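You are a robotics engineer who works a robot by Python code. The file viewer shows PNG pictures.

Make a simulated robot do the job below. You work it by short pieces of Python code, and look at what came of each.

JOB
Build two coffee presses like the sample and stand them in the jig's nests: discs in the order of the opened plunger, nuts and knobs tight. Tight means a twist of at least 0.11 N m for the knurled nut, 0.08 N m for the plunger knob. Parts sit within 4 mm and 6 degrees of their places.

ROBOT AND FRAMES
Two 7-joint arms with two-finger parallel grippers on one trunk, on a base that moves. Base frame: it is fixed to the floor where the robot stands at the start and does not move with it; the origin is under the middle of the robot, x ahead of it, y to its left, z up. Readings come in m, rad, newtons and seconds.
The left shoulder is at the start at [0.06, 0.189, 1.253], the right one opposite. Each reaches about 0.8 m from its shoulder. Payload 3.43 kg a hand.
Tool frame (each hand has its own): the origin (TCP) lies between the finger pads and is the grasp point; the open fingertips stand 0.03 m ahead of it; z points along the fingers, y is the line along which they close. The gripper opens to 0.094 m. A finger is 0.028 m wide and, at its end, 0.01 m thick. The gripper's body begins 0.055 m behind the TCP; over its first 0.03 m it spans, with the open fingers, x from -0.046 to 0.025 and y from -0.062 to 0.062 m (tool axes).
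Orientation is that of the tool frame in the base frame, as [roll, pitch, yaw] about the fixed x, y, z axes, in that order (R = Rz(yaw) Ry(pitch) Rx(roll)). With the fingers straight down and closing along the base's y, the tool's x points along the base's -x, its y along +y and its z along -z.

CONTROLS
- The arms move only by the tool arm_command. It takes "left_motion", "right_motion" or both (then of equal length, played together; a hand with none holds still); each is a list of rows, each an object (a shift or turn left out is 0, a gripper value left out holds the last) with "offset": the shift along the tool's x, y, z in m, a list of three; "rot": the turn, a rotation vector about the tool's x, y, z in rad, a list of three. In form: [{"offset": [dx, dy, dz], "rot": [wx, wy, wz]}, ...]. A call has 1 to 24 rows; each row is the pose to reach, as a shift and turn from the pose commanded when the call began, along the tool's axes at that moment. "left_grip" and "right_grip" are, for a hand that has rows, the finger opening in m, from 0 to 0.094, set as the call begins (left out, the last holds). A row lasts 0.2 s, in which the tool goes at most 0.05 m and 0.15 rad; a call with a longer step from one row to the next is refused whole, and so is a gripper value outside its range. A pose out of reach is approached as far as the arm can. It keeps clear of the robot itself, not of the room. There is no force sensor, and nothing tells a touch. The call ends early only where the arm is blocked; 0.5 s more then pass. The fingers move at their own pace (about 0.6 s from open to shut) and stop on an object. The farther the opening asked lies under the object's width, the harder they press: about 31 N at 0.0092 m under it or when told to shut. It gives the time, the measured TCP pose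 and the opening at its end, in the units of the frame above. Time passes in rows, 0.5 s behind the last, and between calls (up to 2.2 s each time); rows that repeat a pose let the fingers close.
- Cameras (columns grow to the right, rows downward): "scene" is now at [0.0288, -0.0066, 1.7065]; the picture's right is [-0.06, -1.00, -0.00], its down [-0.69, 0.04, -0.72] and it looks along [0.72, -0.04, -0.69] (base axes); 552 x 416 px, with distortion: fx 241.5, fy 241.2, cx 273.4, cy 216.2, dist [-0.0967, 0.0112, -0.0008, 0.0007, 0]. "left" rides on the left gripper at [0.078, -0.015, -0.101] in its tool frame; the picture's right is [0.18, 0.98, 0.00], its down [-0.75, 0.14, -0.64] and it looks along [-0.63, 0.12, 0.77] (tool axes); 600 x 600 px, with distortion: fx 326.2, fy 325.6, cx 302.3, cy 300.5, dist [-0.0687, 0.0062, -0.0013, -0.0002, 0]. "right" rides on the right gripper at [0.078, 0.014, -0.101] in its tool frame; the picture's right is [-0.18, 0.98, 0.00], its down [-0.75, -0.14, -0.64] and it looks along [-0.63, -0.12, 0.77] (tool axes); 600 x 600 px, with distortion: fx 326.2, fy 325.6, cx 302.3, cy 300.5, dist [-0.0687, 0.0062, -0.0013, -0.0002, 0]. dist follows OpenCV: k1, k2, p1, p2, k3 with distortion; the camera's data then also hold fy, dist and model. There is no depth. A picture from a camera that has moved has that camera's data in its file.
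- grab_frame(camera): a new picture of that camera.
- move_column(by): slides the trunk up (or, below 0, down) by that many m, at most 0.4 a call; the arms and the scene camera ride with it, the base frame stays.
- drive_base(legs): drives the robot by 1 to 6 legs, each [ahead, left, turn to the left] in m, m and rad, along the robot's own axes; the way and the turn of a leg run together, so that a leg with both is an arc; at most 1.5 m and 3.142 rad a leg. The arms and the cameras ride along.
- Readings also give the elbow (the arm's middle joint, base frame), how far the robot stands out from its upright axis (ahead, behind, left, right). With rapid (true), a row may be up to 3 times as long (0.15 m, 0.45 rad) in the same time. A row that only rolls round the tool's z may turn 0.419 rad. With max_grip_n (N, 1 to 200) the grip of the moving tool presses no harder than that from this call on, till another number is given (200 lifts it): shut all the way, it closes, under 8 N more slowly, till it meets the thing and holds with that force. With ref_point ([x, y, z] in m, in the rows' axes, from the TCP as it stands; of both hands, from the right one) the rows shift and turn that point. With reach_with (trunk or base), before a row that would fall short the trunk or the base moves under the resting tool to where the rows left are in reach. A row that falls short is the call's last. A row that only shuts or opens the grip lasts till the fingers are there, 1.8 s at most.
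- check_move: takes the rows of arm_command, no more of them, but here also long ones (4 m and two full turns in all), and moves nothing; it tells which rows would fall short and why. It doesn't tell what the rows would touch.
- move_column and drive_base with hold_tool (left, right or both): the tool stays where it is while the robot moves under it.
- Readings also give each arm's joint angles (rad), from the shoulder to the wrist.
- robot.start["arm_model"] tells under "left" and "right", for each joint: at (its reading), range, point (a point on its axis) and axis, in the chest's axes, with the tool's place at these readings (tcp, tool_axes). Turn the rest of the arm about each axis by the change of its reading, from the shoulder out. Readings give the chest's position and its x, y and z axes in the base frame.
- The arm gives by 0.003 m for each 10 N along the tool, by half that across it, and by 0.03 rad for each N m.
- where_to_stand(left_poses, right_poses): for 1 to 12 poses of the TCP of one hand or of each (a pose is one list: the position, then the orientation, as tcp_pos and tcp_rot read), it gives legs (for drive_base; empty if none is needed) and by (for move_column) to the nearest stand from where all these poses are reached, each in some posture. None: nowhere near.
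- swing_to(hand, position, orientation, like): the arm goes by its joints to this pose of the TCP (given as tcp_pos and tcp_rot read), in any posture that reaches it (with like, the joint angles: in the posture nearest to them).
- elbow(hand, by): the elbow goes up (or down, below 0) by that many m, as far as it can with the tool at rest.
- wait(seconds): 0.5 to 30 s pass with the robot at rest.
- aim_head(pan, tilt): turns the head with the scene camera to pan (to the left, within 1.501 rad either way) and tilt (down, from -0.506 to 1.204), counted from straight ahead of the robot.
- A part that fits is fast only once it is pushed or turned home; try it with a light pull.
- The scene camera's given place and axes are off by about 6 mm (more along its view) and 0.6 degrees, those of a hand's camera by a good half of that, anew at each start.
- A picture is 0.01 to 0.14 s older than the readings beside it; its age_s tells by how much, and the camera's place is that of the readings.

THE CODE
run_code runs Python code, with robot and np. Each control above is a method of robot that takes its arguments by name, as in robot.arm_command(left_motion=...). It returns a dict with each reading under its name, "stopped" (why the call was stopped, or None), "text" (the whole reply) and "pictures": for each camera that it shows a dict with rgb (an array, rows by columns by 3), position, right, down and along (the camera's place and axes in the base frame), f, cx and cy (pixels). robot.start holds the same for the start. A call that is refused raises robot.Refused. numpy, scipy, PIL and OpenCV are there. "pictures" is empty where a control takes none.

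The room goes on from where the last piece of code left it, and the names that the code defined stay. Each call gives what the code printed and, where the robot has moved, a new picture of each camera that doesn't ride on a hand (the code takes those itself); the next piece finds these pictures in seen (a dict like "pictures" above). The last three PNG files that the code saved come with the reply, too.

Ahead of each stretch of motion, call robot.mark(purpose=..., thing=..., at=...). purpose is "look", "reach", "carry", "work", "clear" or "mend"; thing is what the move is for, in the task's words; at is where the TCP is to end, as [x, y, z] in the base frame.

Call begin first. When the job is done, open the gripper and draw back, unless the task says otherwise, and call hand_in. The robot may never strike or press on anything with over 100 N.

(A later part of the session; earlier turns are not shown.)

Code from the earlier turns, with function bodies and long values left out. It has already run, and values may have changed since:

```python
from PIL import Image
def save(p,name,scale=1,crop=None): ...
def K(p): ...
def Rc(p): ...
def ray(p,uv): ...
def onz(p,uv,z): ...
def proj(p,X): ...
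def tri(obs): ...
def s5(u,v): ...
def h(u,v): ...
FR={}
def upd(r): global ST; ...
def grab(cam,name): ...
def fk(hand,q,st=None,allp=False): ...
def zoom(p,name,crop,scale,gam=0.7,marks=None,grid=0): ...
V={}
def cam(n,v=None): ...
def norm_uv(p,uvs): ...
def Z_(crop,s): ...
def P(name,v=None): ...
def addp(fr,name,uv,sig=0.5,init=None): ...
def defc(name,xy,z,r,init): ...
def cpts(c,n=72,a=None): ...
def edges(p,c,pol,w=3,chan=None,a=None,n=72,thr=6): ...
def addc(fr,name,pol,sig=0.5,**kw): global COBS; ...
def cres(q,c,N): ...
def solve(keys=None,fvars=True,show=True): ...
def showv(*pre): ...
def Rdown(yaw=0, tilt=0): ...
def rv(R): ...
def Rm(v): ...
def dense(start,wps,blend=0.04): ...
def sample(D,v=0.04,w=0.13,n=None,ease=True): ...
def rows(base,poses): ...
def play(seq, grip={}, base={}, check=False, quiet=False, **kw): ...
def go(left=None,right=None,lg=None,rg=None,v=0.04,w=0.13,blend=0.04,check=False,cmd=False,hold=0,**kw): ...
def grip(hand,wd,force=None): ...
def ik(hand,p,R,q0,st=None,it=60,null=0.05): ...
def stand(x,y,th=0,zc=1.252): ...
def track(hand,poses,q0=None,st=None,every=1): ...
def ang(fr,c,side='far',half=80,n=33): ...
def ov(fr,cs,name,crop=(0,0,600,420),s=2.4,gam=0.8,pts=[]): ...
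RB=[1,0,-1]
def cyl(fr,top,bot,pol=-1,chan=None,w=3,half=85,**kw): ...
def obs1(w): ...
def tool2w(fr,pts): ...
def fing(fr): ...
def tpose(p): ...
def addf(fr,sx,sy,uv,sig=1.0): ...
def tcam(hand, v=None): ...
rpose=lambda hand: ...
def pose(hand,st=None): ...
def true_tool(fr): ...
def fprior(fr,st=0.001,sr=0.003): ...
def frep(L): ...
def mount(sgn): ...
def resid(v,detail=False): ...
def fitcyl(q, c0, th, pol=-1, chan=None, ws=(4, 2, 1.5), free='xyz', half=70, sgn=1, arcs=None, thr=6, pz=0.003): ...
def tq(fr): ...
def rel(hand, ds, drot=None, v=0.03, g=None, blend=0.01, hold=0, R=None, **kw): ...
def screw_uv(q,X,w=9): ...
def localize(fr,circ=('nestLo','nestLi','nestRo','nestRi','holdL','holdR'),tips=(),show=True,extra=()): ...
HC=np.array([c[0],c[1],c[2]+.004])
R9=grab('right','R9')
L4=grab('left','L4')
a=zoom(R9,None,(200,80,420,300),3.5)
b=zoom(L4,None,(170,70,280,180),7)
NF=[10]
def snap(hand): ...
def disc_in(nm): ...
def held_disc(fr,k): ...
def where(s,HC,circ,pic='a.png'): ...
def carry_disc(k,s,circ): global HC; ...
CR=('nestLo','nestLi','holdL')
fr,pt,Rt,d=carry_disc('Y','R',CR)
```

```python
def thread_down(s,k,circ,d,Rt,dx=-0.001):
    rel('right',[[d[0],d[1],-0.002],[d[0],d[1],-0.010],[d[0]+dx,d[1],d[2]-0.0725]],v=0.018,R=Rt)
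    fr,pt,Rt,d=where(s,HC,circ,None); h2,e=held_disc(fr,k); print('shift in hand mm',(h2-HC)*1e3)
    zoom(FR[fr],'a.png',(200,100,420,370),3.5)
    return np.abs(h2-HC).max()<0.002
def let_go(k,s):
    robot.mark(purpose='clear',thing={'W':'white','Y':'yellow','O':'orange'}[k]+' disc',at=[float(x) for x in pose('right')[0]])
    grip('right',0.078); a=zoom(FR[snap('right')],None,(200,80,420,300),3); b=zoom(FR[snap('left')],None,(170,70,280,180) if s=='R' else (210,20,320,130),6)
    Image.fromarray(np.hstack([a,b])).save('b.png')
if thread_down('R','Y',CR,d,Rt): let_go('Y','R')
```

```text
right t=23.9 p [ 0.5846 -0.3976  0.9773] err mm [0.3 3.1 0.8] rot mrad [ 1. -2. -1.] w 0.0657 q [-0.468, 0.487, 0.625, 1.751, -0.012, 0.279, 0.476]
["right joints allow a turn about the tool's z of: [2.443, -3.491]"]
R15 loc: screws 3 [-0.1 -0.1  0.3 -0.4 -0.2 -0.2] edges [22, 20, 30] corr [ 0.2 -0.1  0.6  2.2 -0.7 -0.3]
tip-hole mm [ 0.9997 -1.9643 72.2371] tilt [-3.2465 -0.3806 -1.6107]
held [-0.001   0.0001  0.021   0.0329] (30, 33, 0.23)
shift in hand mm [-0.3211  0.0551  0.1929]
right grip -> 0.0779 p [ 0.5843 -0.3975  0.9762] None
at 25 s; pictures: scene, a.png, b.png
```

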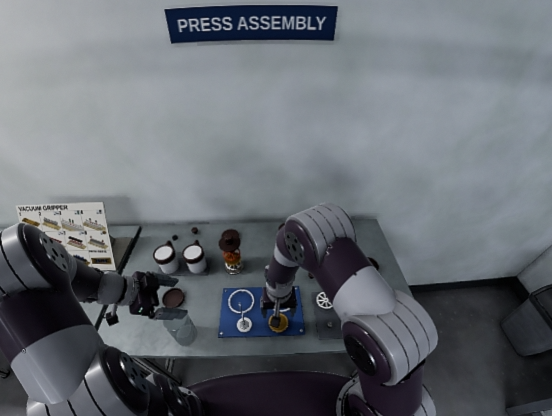

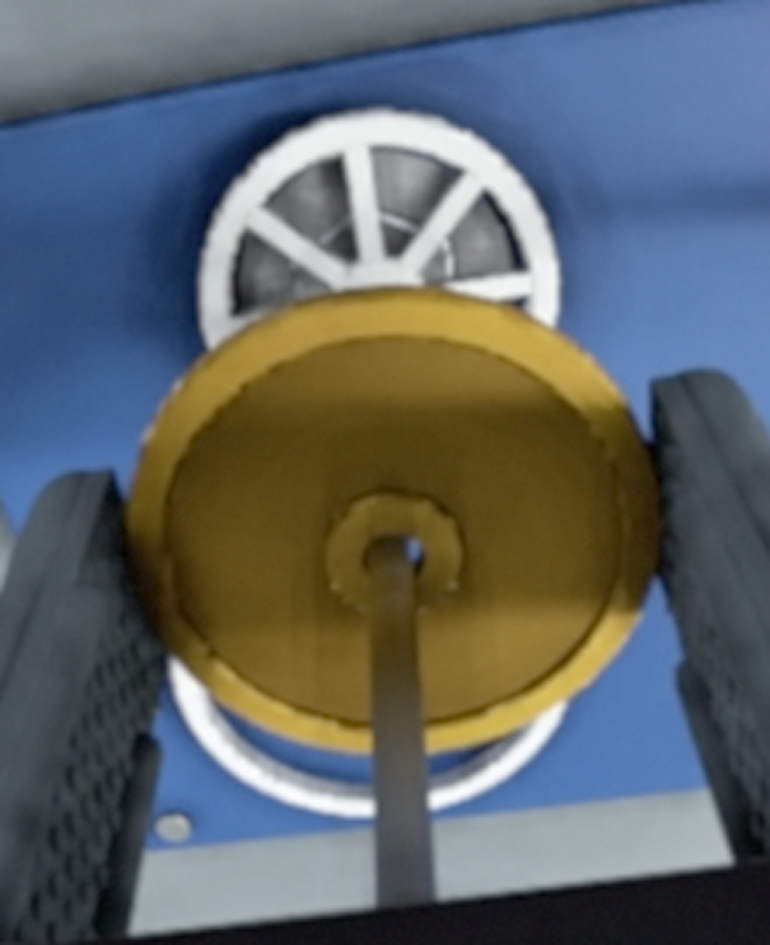

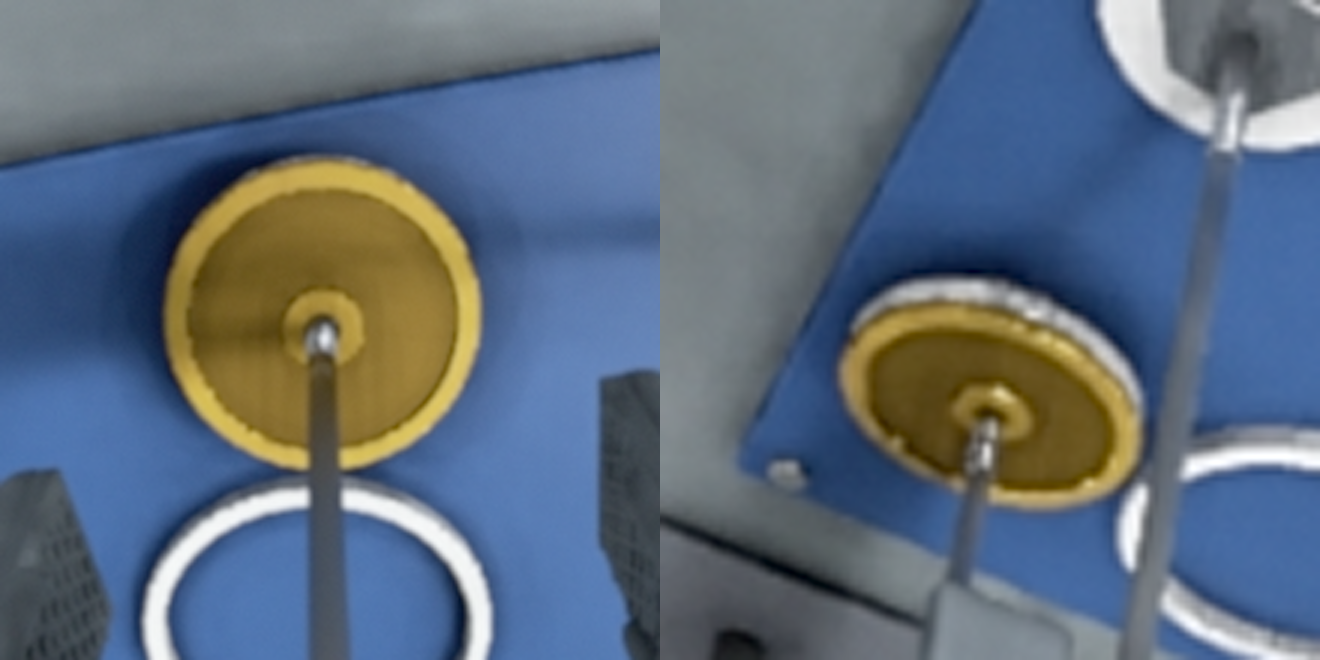

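```python
def to_disc(nm,s):
    T=P('tip'+s); x,y=V[nm+'.x'],V[nm+'.y']
    robot.mark(purpose='reach',thing={'W':'white','Y':'yellow','O':'orange'}[nm[0]]+' disc',at=[x,y,0.894])
    if s=='R': wp=[([0.550,T[1]-0.001,0.992],Rdown()),([0.552,-0.47,0.992],Rdown())]; bl=[0.012,0.03,0.03]
    else: wp=[([T[0],T[1],1.075],Rdown()),([0.59,-0.49,1.075],Rdown())]; bl=[0.02,0.05,0.03]
    go(right=wp+[([x,y,0.965],Rdown()),([x,y,0.925],Rdown())],blend=bl,rg=0.080)
    disc_in(nm)
to_disc('O2','R')
fr,pt,Rt,d=carry_disc('O','R',CR)
```

```text
right t=27.2 p [ 0.5702 -0.6694  0.9255] err mm [ 1.7 -0.1  0.5] rot mrad [ 1. -5.  4.] w 0.0801 q [0.391, 0.569, 0.723, 1.737, 0.021, 0.11, -0.415]
["right joints allow a turn about the tool's z of: [6.109, -2.618]"]
R18 disc [ 0.5682 -0.6685  0.8734  0.034 ] (33, 33, 0.12) tool [ 0.5702 -0.6694  0.9255]
right t=28.4 p [ 0.5684 -0.6707  0.8931] err mm [ 0.2 -2.2 -1.5] rot mrad [ 2.  0. -8.] w 0.0801 q [0.391, 0.67, 0.747, 1.665, 0.017, 0.059, -0.405]
["right joints allow a turn about the tool's z of: [6.109, -5.411]"]
disc-tcp mm [ -0.6826   0.5442 -19.38  ] (33, 33, 0.15)
right grip -> 0.0672 p [ 0.5686 -0.6693  0.8939] None
right t=32.3 p [ 0.5845 -0.3985  1.0589] err mm [-0.9  1.1 -3.1] rot mrad [-0.  0. -0.] w 0.0672 q [-0.468, 0.283, 0.532, 1.843, -0.003, 0.482, 0.466]
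["right joints allow a turn about the tool's z of: [2.443, -3.491]"]
held [-0.0016 -0.0004  0.0208  0.034 ] (33, 13, 0.13)
R20 loc: screws 3 [-0.3 -0.3 -0.2  0.   0.  -0.1] edges [21, 22, 30] corr [ 0.6  0.6 -0.4 -0.3  0.4 -1.6]
tip-hole mm [ -0.1014  -1.2376 -10.7062]
right t=33.6 p [ 0.5851 -0.3981  1.0509] err mm [0.7 1.6 0.7] rot mrad [-1. -1. -1.] w 0.0672 q [-0.463, 0.3, 0.545, 1.838, -0.003, 0.459, 0.461]
["right joints allow a turn about the tool's z of: [2.443, -3.491]"]
R21 loc: screws 3 [-0.3 -0.2 -0.2  0.   0.   0. ] edges [22, 23, 30] corr [-0.4  0.4 -0.5 -0.6 -1.2 -1.6]
tip-hole mm [-0.321  -0.3676 -2.7326] tilt [-3.8255 -0.9816  0.8161]
at 34 s; pictures: scene, a.png
```

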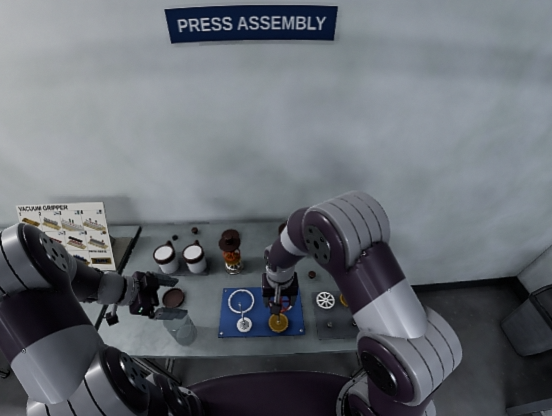

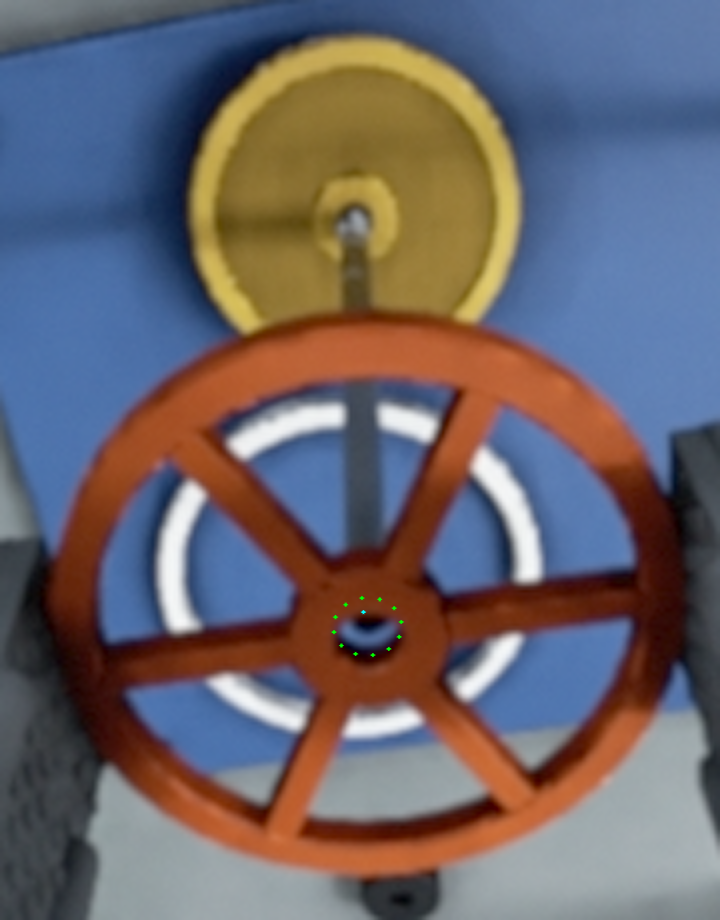

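```python
TH=dict(W=0.004,Y=0.004,O=0.005); CH=dict(W=None,Y=RB,O=[1,-1.2,0])
def held_disc(fr,k):
    c,e,info=fitcyl(tq(fr),[0,0,0.0215,V[k+'.r']],TH[k],pol=0 if k=='W' else -1,chan=CH[k],half=60,ws=(6,3,1.5),pz=0.001,thr=3)
    print('held',c,info); return np.array([c[0],c[1],c[2]+TH[k]]),e
HC,e=held_disc(fr,'O'); d=P('tipR')-(pt+Rt@HC); print(d*1e3)
zoom(FR[fr],'a.png',(230,170,395,325),7,marks=[(proj(cam(fr),cpts([*P('tipR'),.0025],10)),(0,255,255)),proj(tq(fr),cpts([*HC,.0038],12)),(proj(tq(fr),cpts([HC[0],HC[1],HC[2]-.005,.0038],12)),(255,255,0)),e])
```

```text
held [ 0.0001 -0.      0.019   0.034 ] (33, 33, 0.21)
[ 1.3893 -0.7465 -3.585 ]
at 34 s; pictures: a.png
```

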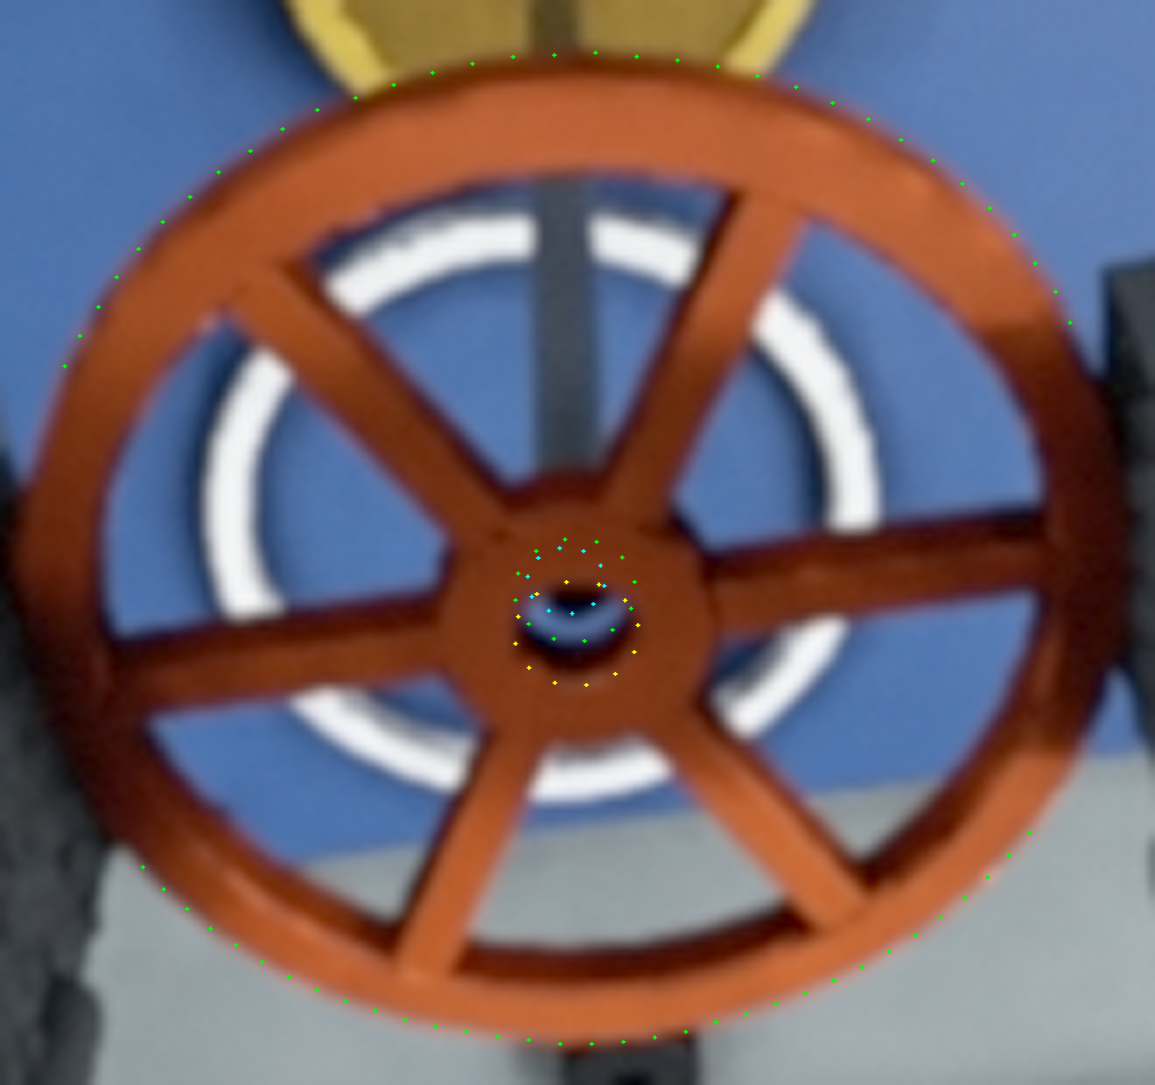

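```python
rel('right',[[0.0012,-0.0004,-0.002]],R=Rt)
fr,pt,Rt,d=where('R',HC,CR,'c.png')
if np.hypot(*d[:2])<0.0009:
    if thread_down('R','O',CR,d,Rt,dx=-0.0005): let_go('O','R')
```

```text
right t=34.1 p [ 0.5859 -0.3998  1.0488] err mm [-0.4 -1.2 -0.1] rot mrad [ 2.  1. -1.] w 0.0672 q [-0.461, 0.307, 0.545, 1.833, -0.003, 0.457, 0.459]
["right joints allow a turn about the tool's z of: [2.443, -3.491]"]
R22 loc: screws 3 [-0.2 -0.3 -0.3 -0.   0.1 -0.1] edges [22, 23, 30] corr [ 0.4  0.5 -0.5  0.2  0.4 -1.7]
tip-hole mm [ 0.3927 -0.1012 -1.4979] tilt [-2.3869  0.3187  1.296 ]
right t=35.7 p [ 0.5853 -0.3998  0.9755] err mm [-0.5  0.1  0.7] rot mrad [ 1. -2. -2.] w 0.0672 q [-0.463, 0.483, 0.632, 1.745, -0.005, 0.279, 0.464]
["right joints allow a turn about the tool's z of: [2.443, -3.491]"]
R23 loc: screws 3 [-0.1 -0.1  0.2 -0.4 -0.2 -0.1] edges [22, 20, 30] corr [ 0.7  0.7 -0.7  0.6  0.1 -0.1]
tip-hole mm [ 0.9511 -0.4172 71.4846] tilt [-1.0163 -0.8015 -0.5061]
held [ 0.0001 -0.      0.0188  0.034 ] (30, 33, 0.26)
shift in hand mm [-0.0085 -0.0172 -0.1237]
right grip -> 0.0782 p [ 0.5857 -0.3999  0.9756] None
at 36 s; pictures: scene, c.png, a.png, b.png
```

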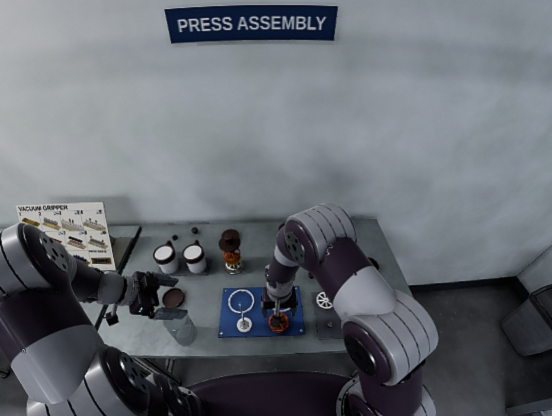

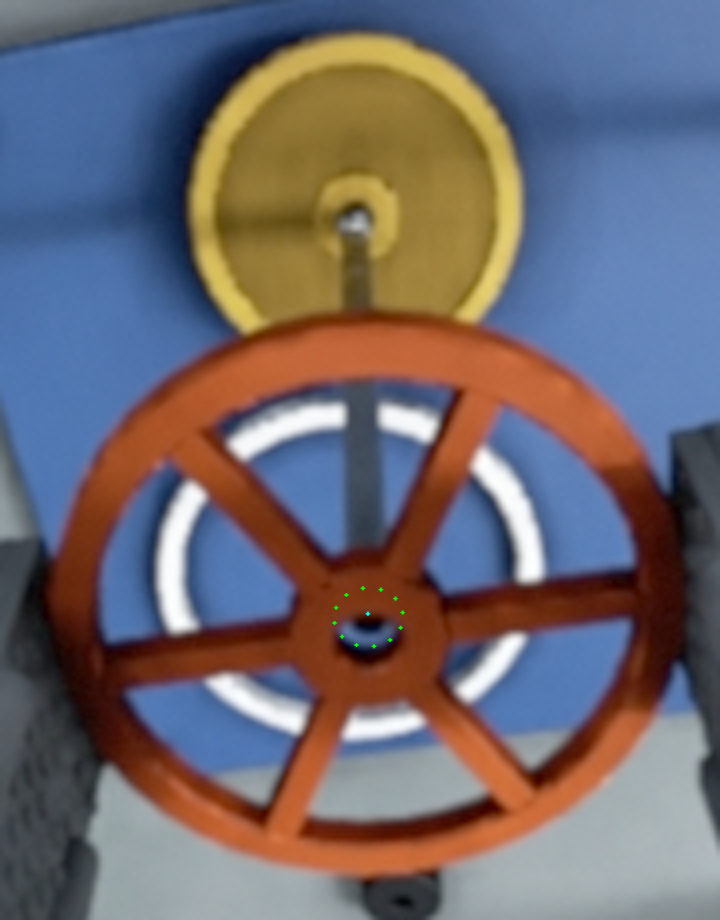

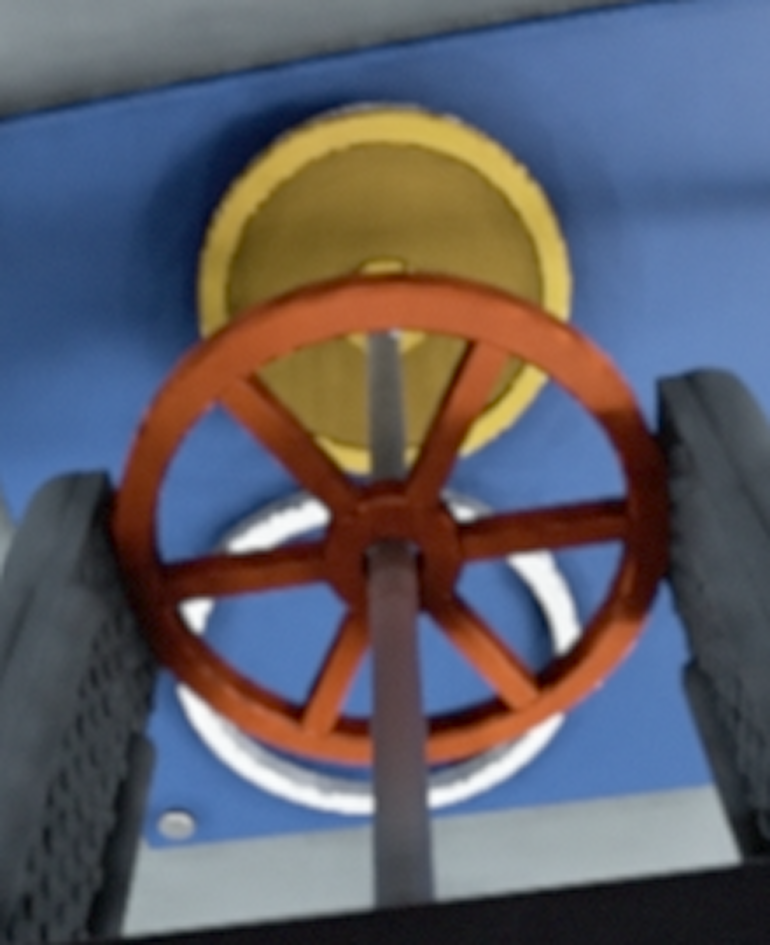

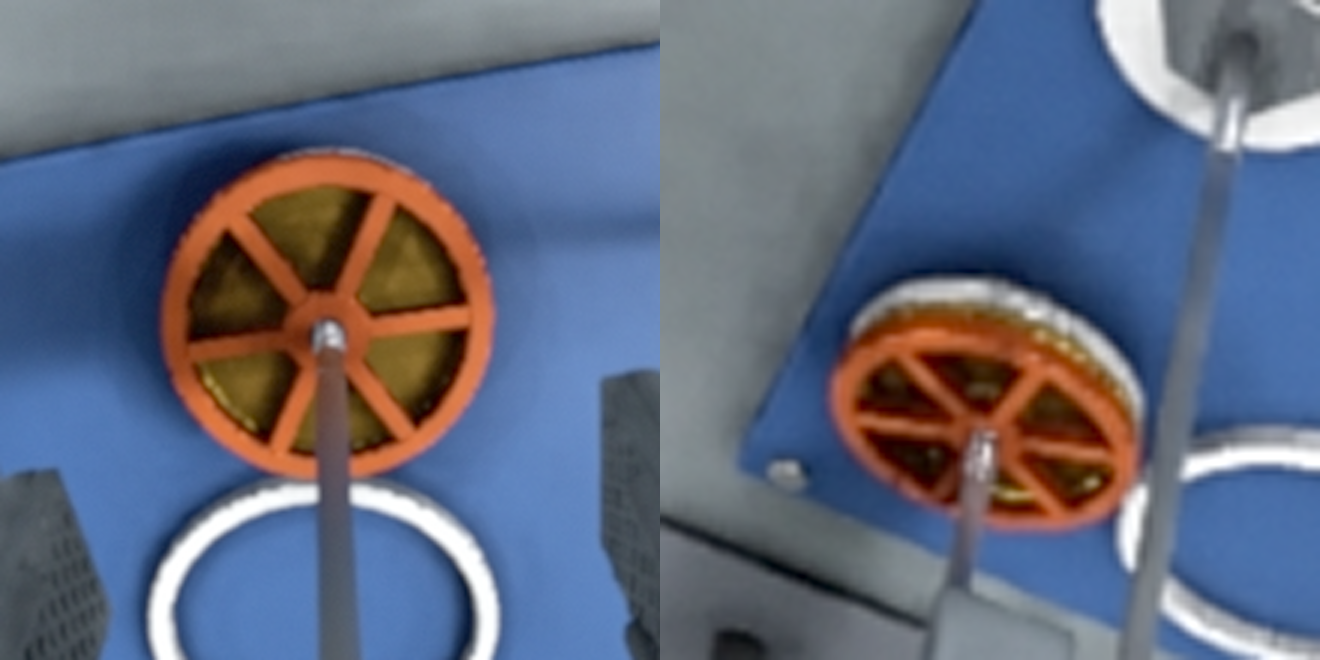

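```python
CL=('nestRo','nestRi','holdL')
to_disc('W1','R')
fr,pt,Rt,d=carry_disc('W','L',CL)
ov(fr,['nestRo','holdL'],'b.png',(0,0,600,400),2.2,pts=[P('tipR'),P('tipL')])
```

```text
right t=38.4 p [ 0.658  -0.5815  0.9265] err mm [-1.6 -0.5  1.5] rot mrad [1. 1. 0.] w 0.0803 q [0.079, 0.709, 0.602, 1.534, 0.002, 0.295, -0.082]
["right joints allow a turn about the tool's z of: [2.967, -2.793]"]
R26 disc [ 0.6601 -0.5813  0.8725  0.0331] (33, 31, 0.14) tool [ 0.658  -0.5815  0.9265]
right t=39.3 p [ 0.6616 -0.581   0.8935] err mm [ 1.6  0.3 -0.2] rot mrad [-1. -1. -1.] w 0.0803 q [0.077, 0.812, 0.609, 1.457, -0.003, 0.26, -0.079]
["right joints allow a turn about the tool's z of: [2.967, -2.793]"]
disc-tcp mm [ -1.5512   0.6746 -20.6289] (33, 31, 0.09)
right grip -> 0.065 p [ 0.6615 -0.5825  0.8934] None
right t=43.5 p [ 0.5896 -0.2794  1.0633] err mm [2.3 0.  1.3] rot mrad [-1.  3. -1.] w 0.065 q [-0.719, 0.473, 0.443, 1.576, 0.005, 0.651, 0.714]
["right joints allow a turn about the tool's z of: [2.269, -3.665]"]
held [ 0.0012 -0.0001  0.0212  0.0331] (32, 30, 0.12)
R28 loc: screws 3 [-0.2 -0.  -0.3  0.1 -0.2  0.2] edges [16, 21, 30] corr [ 0.  -0.6 -0.2  2.1 -0.7 -0.2]
tip-hole mm [  0.7129   0.0379 -13.689 ]
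right t=44.2 p [ 0.5899 -0.2791  1.0509] err mm [-0.4  0.2 -0.7] rot mrad [ 0. -0. -1.] w 0.065 q [-0.719, 0.501, 0.452, 1.562, 0.005, 0.628, 0.714]
["right joints allow a turn about the tool's z of: [2.269, -3.665]"]
R29 loc: screws 3 [-0.2 -0.1 -0.2  0.1 -0.3  0.2] edges [16, 19, 27] corr [ 0.6  0.   0.1 -0.4  1.1 -0.4]
tip-hole mm [-0.5896 -0.8562 -1.738 ] tilt [ 0.0166  4.3144 -1.3413]
at 44 s; pictures: scene, a.png, b.png
```

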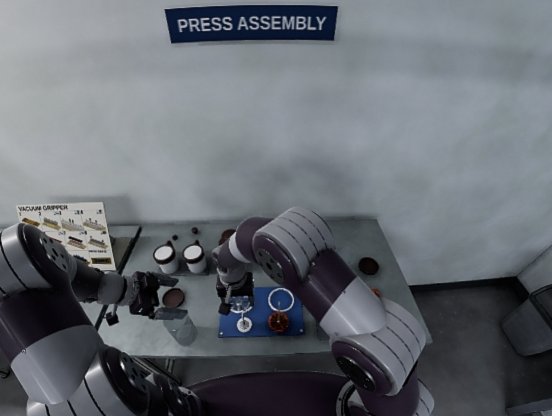

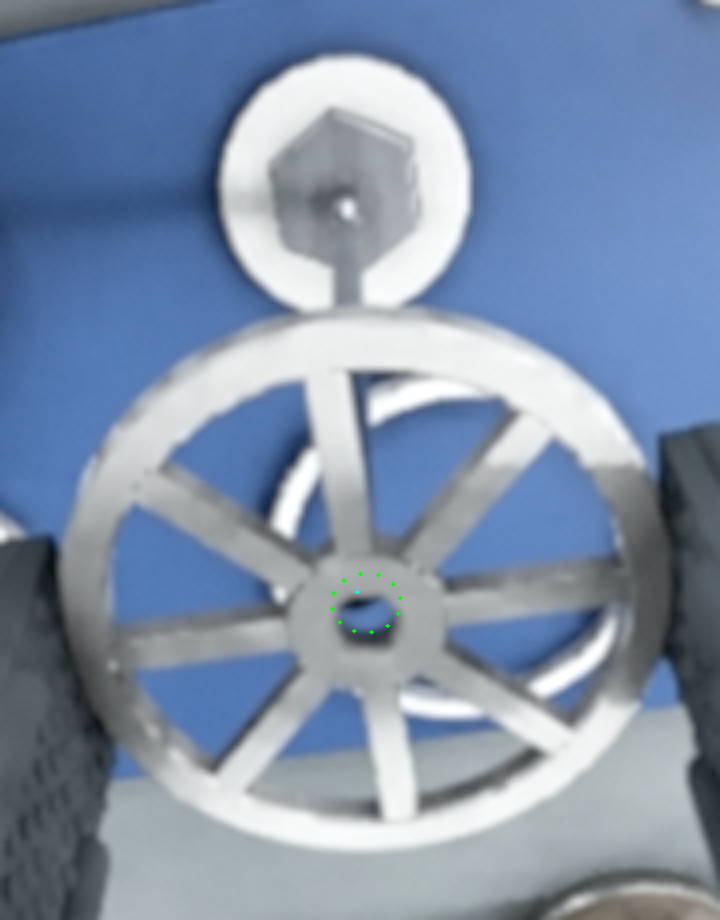

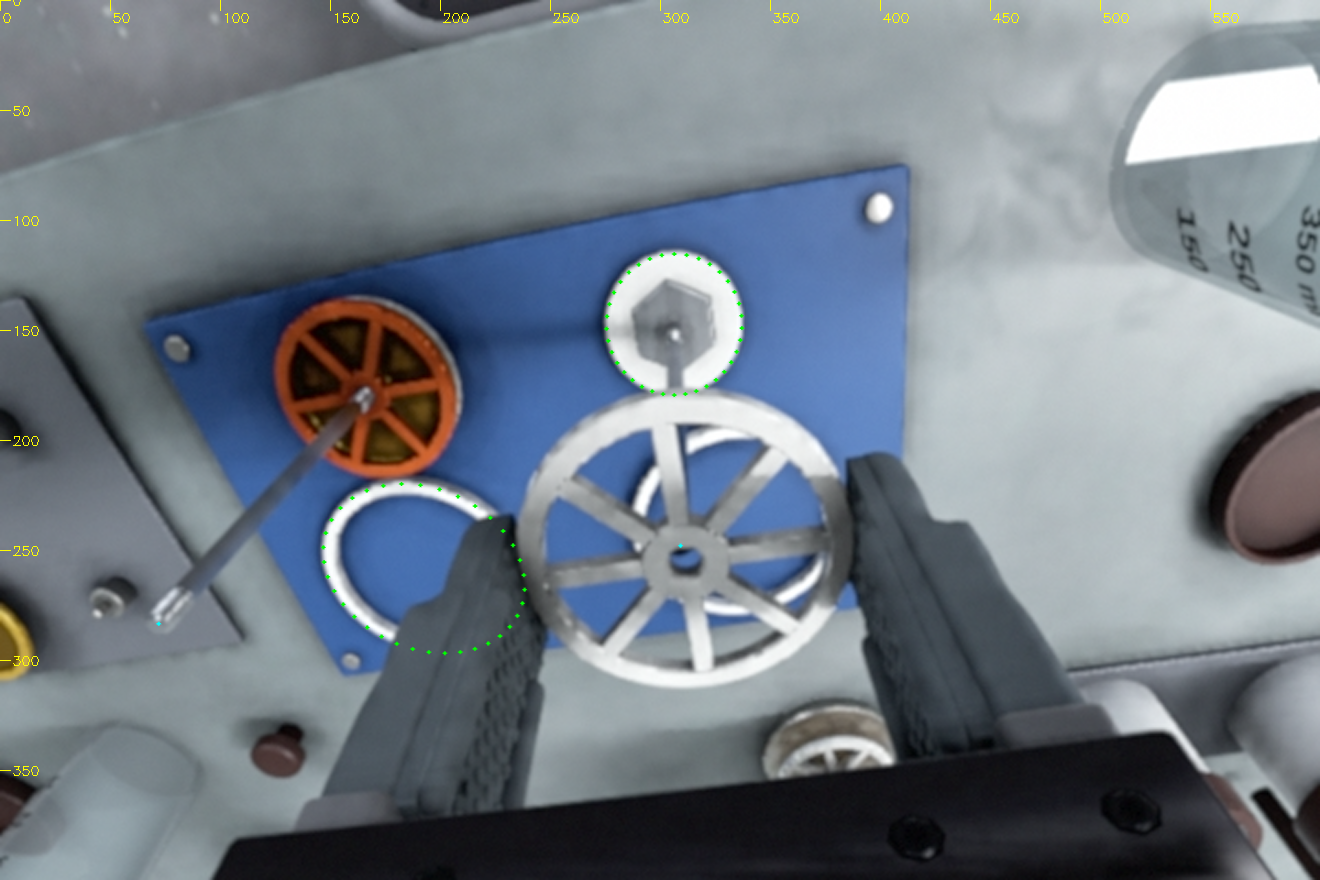

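```python
def finish_disc(k,s,circ,d,Rt):
    for i in range(2):
        if np.hypot(*d[:2])<0.0008: break
        rel('right',[[d[0],d[1],d[2]+0.001]],R=Rt); fr,pt,Rt,d=where(s,HC,circ,'c.png')
    if np.hypot(*d[:2])<0.0009 and thread_down(s,k,circ,d,Rt,dx=-0.0003): let_go(k,s); return True
    print('NOT DONE')
finish_disc('W','L',CL,d,Rt)
```

```text
right t=44.8 p [ 0.589  -0.2781  1.0502] err mm [-0.3  1.9  0. ] rot mrad [-1. -0.  0.] w 0.065 q [-0.721, 0.501, 0.456, 1.566, 0.005, 0.623, 0.716]
["right joints allow a turn about the tool's z of: [2.269, -3.665]"]
R30 loc: screws 3 [-0.2 -0.  -0.2  0.3 -0.5 -0. ] edges [16, 19, 24] corr [-0.3 -0.1  0.8  1.  -0.9  0. ]
tip-hole mm [ 0.3111 -0.6898 -0.26  ] tilt [-1.7819  5.0951 -1.6662]
right t=46.4 p [ 0.5901 -0.2789  0.9768] err mm [ 1.1 -0.1 -0.7] rot mrad [1. 0. 1.] w 0.065 q [-0.719, 0.66, 0.517, 1.494, 0.007, 0.475, 0.712]
["right joints allow a turn about the tool's z of: [2.269, -3.665]"]
R31 loc: screws 3 [-0.3 -0.3 -0.  -0.1 -0.2 -0. ] edges [16, 17, 21] corr [-0.4 -0.6 -0.2  1.2 -0.2  0.1]
tip-hole mm [ 0.2398 -0.0621 72.7005] tilt [-0.8538  6.6308 -1.3917]
held [ 0.0012 -0.0001  0.021   0.0331] (28, 30, 0.14)
shift in hand mm [ 0.0184 -0.0309 -0.1575]
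right grip -> 0.0781 p [ 0.59   -0.2791  0.9769] None
at 47 s; pictures: scene, c.png, a.png, b.png
```

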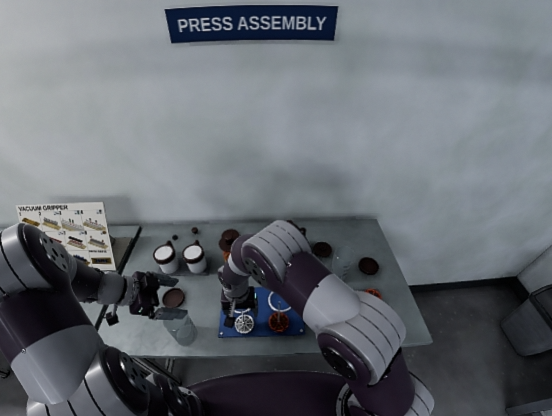

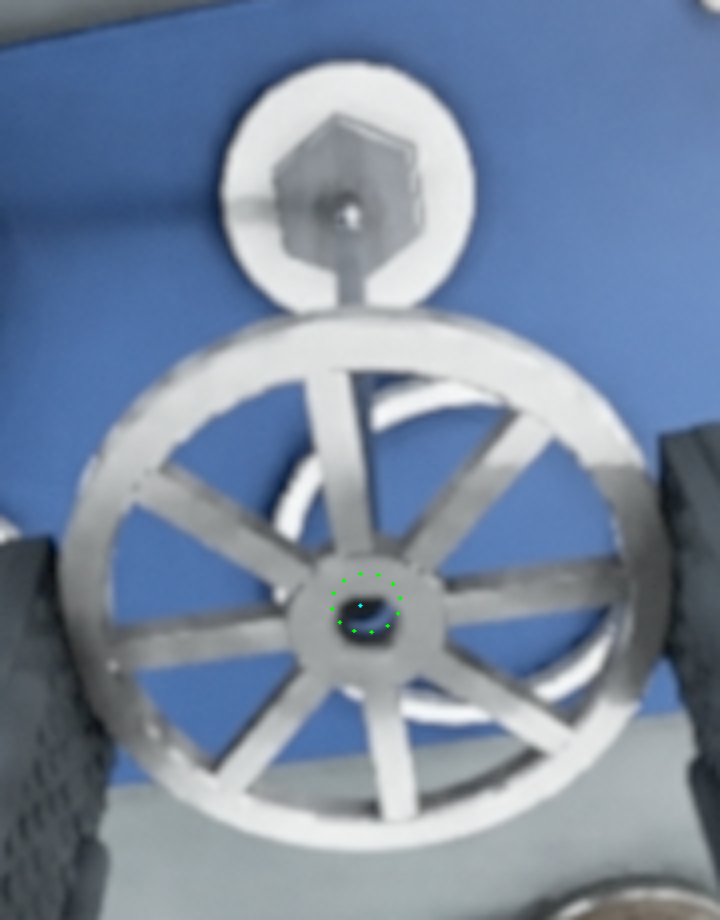

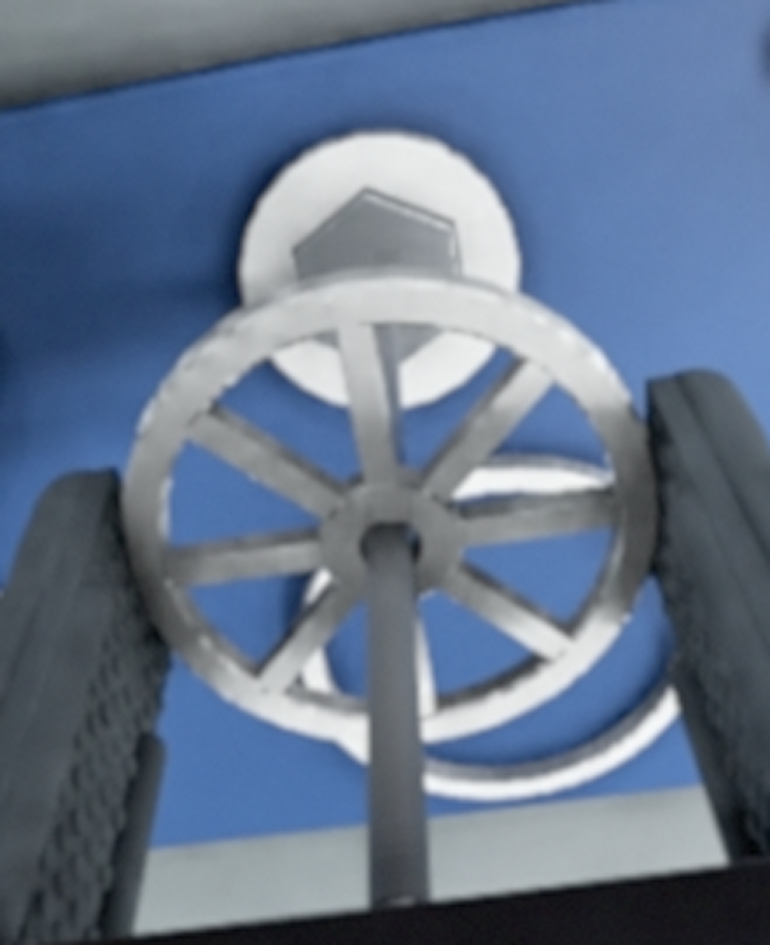

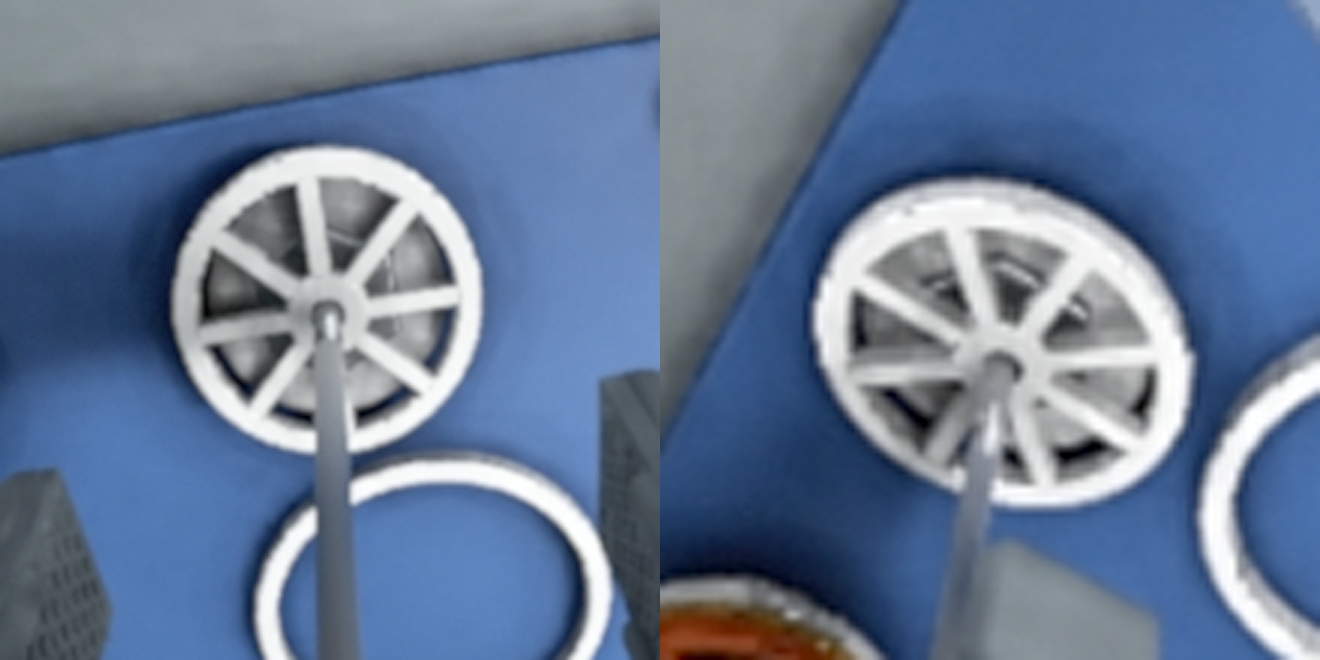

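```python
V['Y1.x']=0.659;V['Y1.y']=-0.6713
CL=('nestRo','nestRi')
to_disc('Y1','L')
fr,pt,Rt,d=carry_disc('Y','L',CL)
finish_disc('Y','L',CL,d,Rt)
```

```text
right t=51.3 p [ 0.6567 -0.6722  0.9251] err mm [-2.3 -0.9  0.1] rot mrad [ 3.  0. -1.] w 0.08 q [0.311, 0.745, 0.592, 1.457, 0.005, 0.351, -0.319]
["right joints allow a turn about the tool's z of: [3.316, -2.618]"]
R34 disc [ 0.6581 -0.6704  0.8737  0.0329] (33, 33, 0.2) tool [ 0.6567 -0.6722  0.9251]
right t=52.2 p [ 0.6589 -0.6702  0.8933] err mm [ 0.8  0.2 -1.5] rot mrad [ 3.  4. -1.] w 0.08 q [0.304, 0.834, 0.599, 1.395, 0.007, 0.316, -0.312]
["right joints allow a turn about the tool's z of: [3.316, -2.618]"]
disc-tcp mm [ -0.587   -0.6731 -22.0763] (33, 33, 0.15)
right grip -> 0.0658 p [ 0.6588 -0.6699  0.8933] None
right t=57.0 p [ 0.588  -0.2771  1.0603] err mm [ 0.7  2.3 -1.7] rot mrad [-4.  2. -2.] w 0.0658 q [-0.728, 0.468, 0.466, 1.562, -0.002, 0.648, 0.728]
["right joints allow a turn about the tool's z of: [2.269, -3.665]"]
held [0.0005 0.     0.0216 0.0329] (33, 33, 0.16)
R36 loc: screws 3 [ 0.1 -0.  -0.1  0.1 -0.3  0.3] edges [16, 20] corr [-0.2 -0.1 -0.3  1.  -0.  -0.8]
tip-hole mm [  1.2898  -2.0803 -10.7177]
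right t=57.7 p [ 0.5883 -0.2818  1.0525] err mm [-0.9 -2.7  0.9] rot mrad [ 2. -3. -1.] w 0.0658 q [-0.723, 0.478, 0.475, 1.562, -0.002, 0.628, 0.723]
["right joints allow a turn about the tool's z of: [2.269, -3.665]"]
R37 loc: screws 3 [ 0.2 -0.1 -0.1  0.3 -0.3  0.2] edges [16, 19] corr [ 0.9  0.1 -0.4  0.6  3.2 -0.4]
tip-hole mm [ 0.4593  1.0759 -3.2346] tilt [-0.5279  0.5881 -0.5605]
right t=58.4 p [ 0.591  -0.2781  1.0509] err mm [2.3 2.6 0.6] rot mrad [-3.  1.  0.] w 0.0658 q [-0.723, 0.487, 0.475, 1.553, -0.002, 0.628, 0.723]
["right joints allow a turn about the tool's z of: [2.269, -3.665]"]
R38 loc: screws 3 [ 0.  -0.1  0.   0.1 -0.5  0. ] edges [16, 19] corr [-0.4 -0.5 -0.5  1.8 -1.3  0.3]
tip-hole mm [-1.2572 -0.7796 -1.1864] tilt [-3.5205  3.5505 -1.1488]
right t=58.8 p [ 0.588  -0.2803  1.0506] err mm [-1.8 -1.4 -0.1] rot mrad [ 1. -3. -2.] w 0.0658 q [-0.723, 0.482, 0.476, 1.559, -0.002, 0.623, 0.723]
["right joints allow a turn about the tool's z of: [2.269, -3.665]"]
R39 loc: screws 3 [ 0.1 -0.  -0.2  0.2 -0.2  0.2] edges [16, 19] corr [ 0.4  0.4 -0.3  0.3  2.1 -1.5]
tip-hole mm [ 0.5865  0.3297 -1.4307] tilt [-2.1722  0.5385 -0.7083]
right t=60.4 p [ 0.5893 -0.2787  0.9767] err mm [1.  1.3 0.1] rot mrad [-1. -0.  0.] w 0.0658 q [-0.723, 0.644, 0.538, 1.485, -0.003, 0.475, 0.724]
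["right joints allow a turn about the tool's z of: [2.269, -3.665]"]
R40 loc: screws 3 [ 0.  -0.1 -0.  -0.  -0.2 -0.1] edges [16, 17] corr [-0.7 -0.  -0.7  0.9 -1.1 -0.1]
tip-hole mm [ 0.2257  0.1153 72.4364] tilt [-4.1176  1.1876 -1.284 ]
held [0.0004 0.     0.0215 0.0329] (30, 33, 0.17)
shift in hand mm [-0.1054 -0.0213 -0.0733]
right grip -> 0.078 p [ 0.59   -0.2791  0.976 ] None
at 61 s; pictures: scene, c.png, a.png, b.png
```

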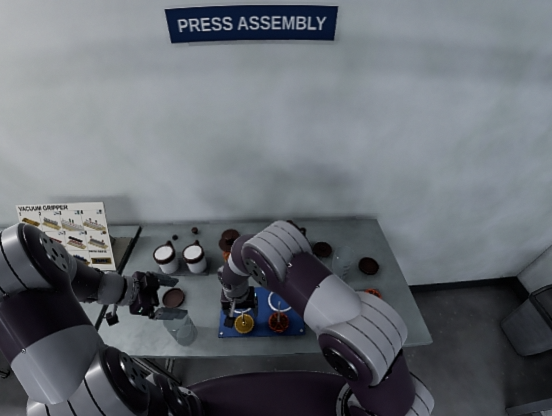

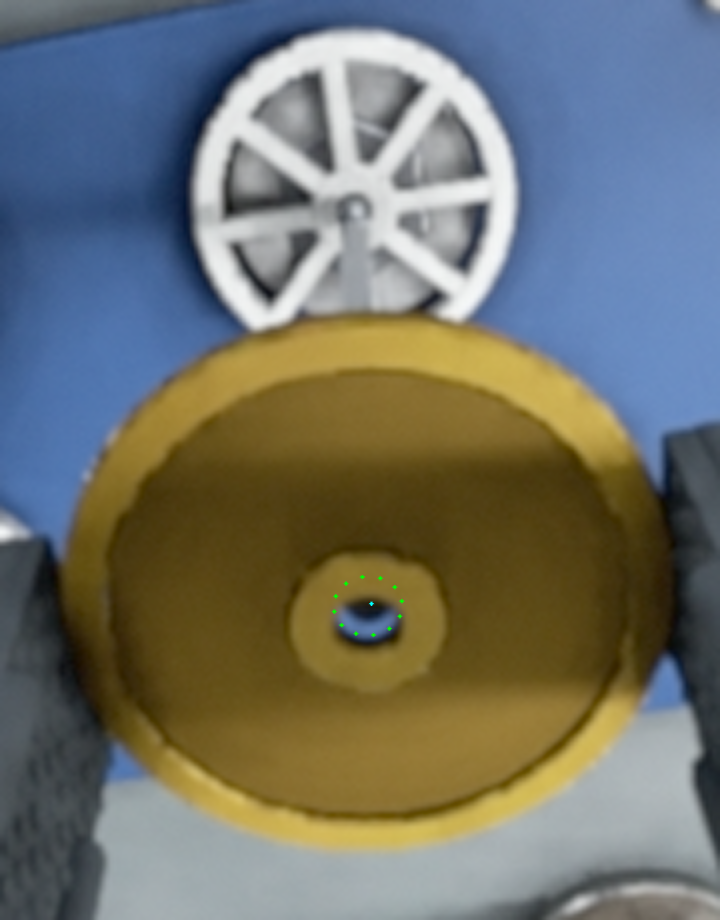

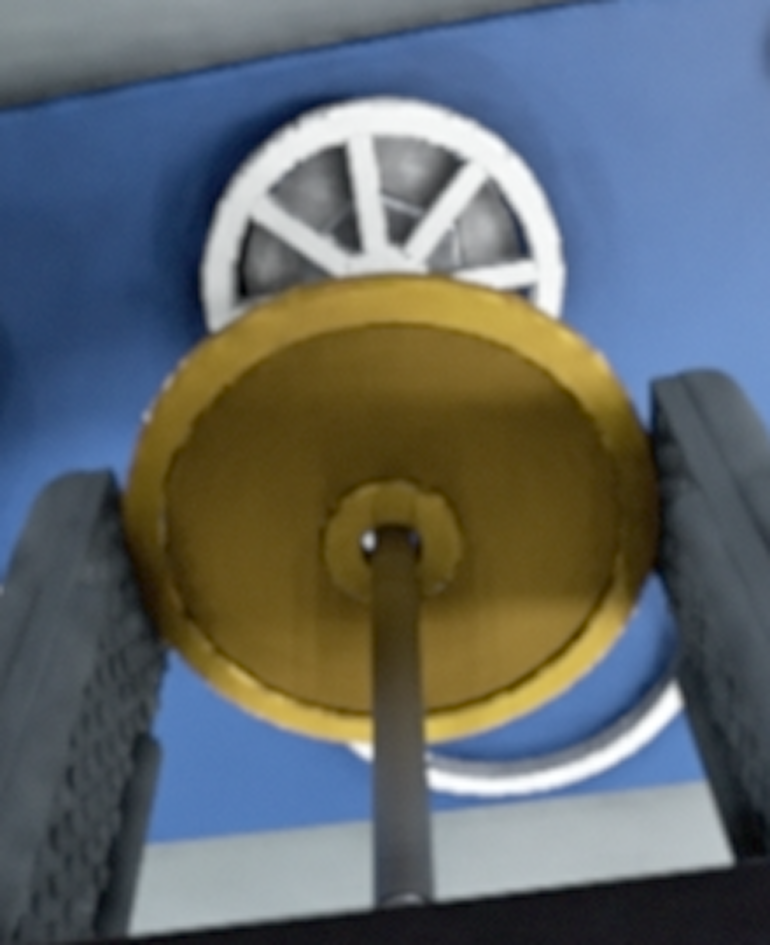

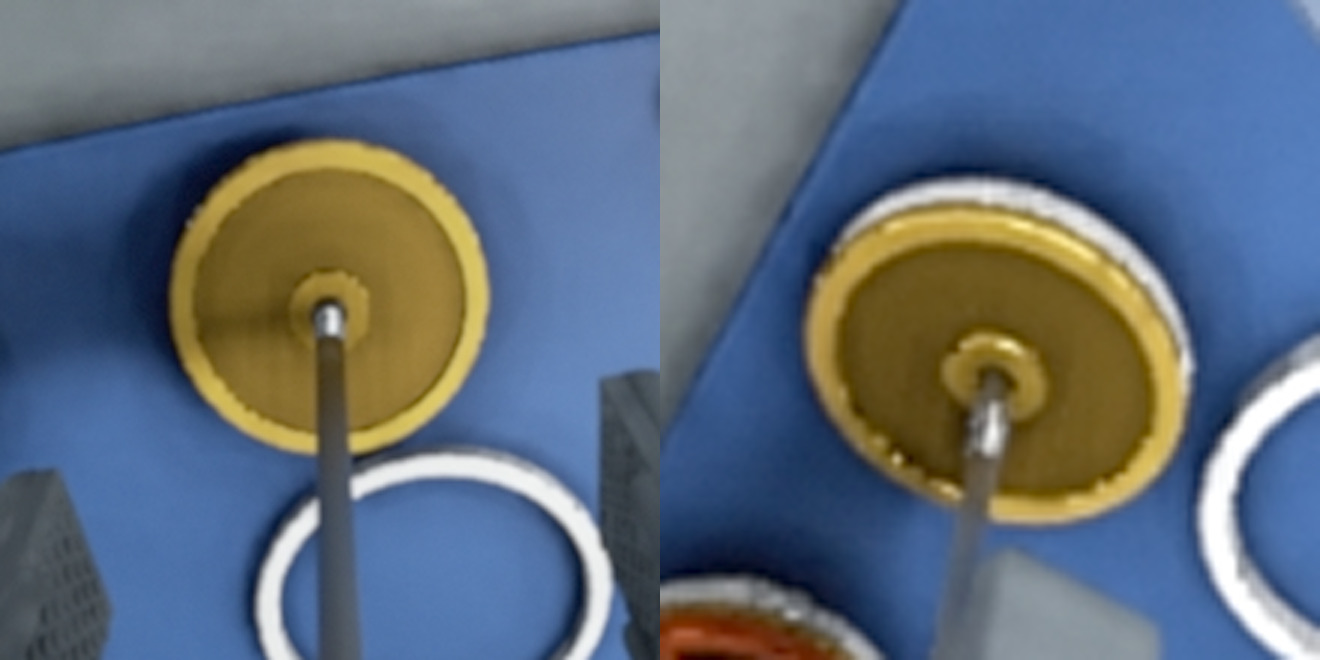

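```python
def finish_disc(k,s,circ,d,Rt):
    for i in range(2):
        if np.hypot(*d[:2])<0.0009: break
        rel('right',[[0.6*d[0],0.6*d[1],min(0,d[2]+0.0012)]],R=Rt); fr,pt,Rt,d=where(s,HC,circ,'c.png')
    d=d*[.6,.6,1]
    if np.hypot(*d[:2])<0.0006 and thread_down(s,k,circ,d,Rt,dx=-0.0003): let_go(k,s); return True
    print('NOT DONE')
to_disc('O1','L')
fr,pt,Rt,d=carry_disc('O','L',CL)
finish_disc('O','L',CL,d,Rt)
```

```text
right t=65.7 p [ 0.6572 -0.7627  0.9239] err mm [-0.2 -0.9 -1.1] rot mrad [-3. -2. -2.] w 0.0797 q [0.51, 0.834, 0.532, 1.318, 0.0, 0.456, -0.511]
["right joints allow a turn about the tool's z of: [3.491, -2.443]"]
R43 disc [ 0.6575 -0.7617  0.8737  0.034 ] (33, 33, 0.08) tool [ 0.6572 -0.7627  0.9239]
right t=66.5 p [ 0.6578 -0.7631  0.8974] err mm [ 0.4 -1.4  2.5] rot mrad [-0. -1. -1.] w 0.0797 q [0.51, 0.916, 0.534, 1.262, 0.0, 0.428, -0.511]
["right joints allow a turn about the tool's z of: [3.491, -2.443]"]
disc-tcp mm [ -1.2986   1.4139 -22.0622] (33, 33, 0.12)
right grip -> 0.0673 p [ 0.6578 -0.7615  0.8957] None
right t=71.8 p [ 0.5856 -0.2792  1.0609] err mm [-1.6  0.1 -1.1] rot mrad [-3. -1.  5.] w 0.0673 q [-0.73, 0.452, 0.483, 1.56, -0.003, 0.644, 0.724]
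["right joints allow a turn about the tool's z of: [2.269, -3.665]"]
held [ 0.0002 -0.0001  0.0226  0.034 ] (33, 33, 0.23)
R45 loc: screws 3 [ 0.   0.  -0.2  0.1 -0.4  0.2] edges [15, 20] corr [ 0.3 -0.1  0.2  0.9  1.2  0.4]
tip-hole mm [ 2.7942 -0.4669 -9.0466]
right t=72.5 p [ 0.5892 -0.2806  1.0536] err mm [ 0.9 -0.9 -0.3] rot mrad [-2. -0. -1.] w 0.0673 q [-0.721, 0.471, 0.489, 1.548, -0.003, 0.634, 0.717]
["right joints allow a turn about the tool's z of: [2.269, -3.665]"]
R46 loc: screws 3 [ 0.1 -0.  -0.1  0.1 -0.4  0.3] edges [16, 20] corr [ 0.5  0.  -0.   0.3  1.4  0.7]
tip-hole mm [-0.8727  0.7059 -2.0557] tilt [-1.9954 -0.7607  4.7455]
right t=73.1 p [ 0.5895 -0.2796  1.0524] err mm [ 0.8  0.6 -0.3] rot mrad [-1. -0. -1.] w 0.0673 q [-0.723, 0.471, 0.489, 1.55, -0.003, 0.632, 0.719]
["right joints allow a turn about the tool's z of: [2.269, -3.665]"]
R47 loc: screws 3 [ 0.1 -0.1 -0.1  0.1 -0.4  0.2] edges [16, 20] corr [ 0.1 -0.2 -1.   1.4  0.3 -1. ]
tip-hole mm [-0.1214  0.1057 -1.4313] tilt [-2.9716  0.1999  4.3476]
right t=74.7 p [ 0.5884 -0.281   0.9785] err mm [-0.7 -1.4 -0. ] rot mrad [-1. -2. -0.] w 0.0673 q [-0.724, 0.63, 0.553, 1.482, -0.005, 0.476, 0.721]
["right joints allow a turn about the tool's z of: [2.269, -3.665]"]
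R48 loc: screws 3 [ 0.1 -0.1 -0.  -0.  -0.2  0.1] edges [15, 17] corr [ 0.5 -0.3 -0.9  1.3  1.7 -0.2]
tip-hole mm [ 0.9013  0.9457 72.69  ] tilt [-2.7674 -0.3036  5.1927]
held [ 0.0003 -0.0001  0.0222  0.034 ] (31, 33, 0.19)
shift in hand mm [ 0.1346 -0.016  -0.37  ]
right grip -> 0.0781 p [ 0.5883 -0.2809  0.9785] None
at 75 s; pictures: scene, c.png, a.png, b.png
```

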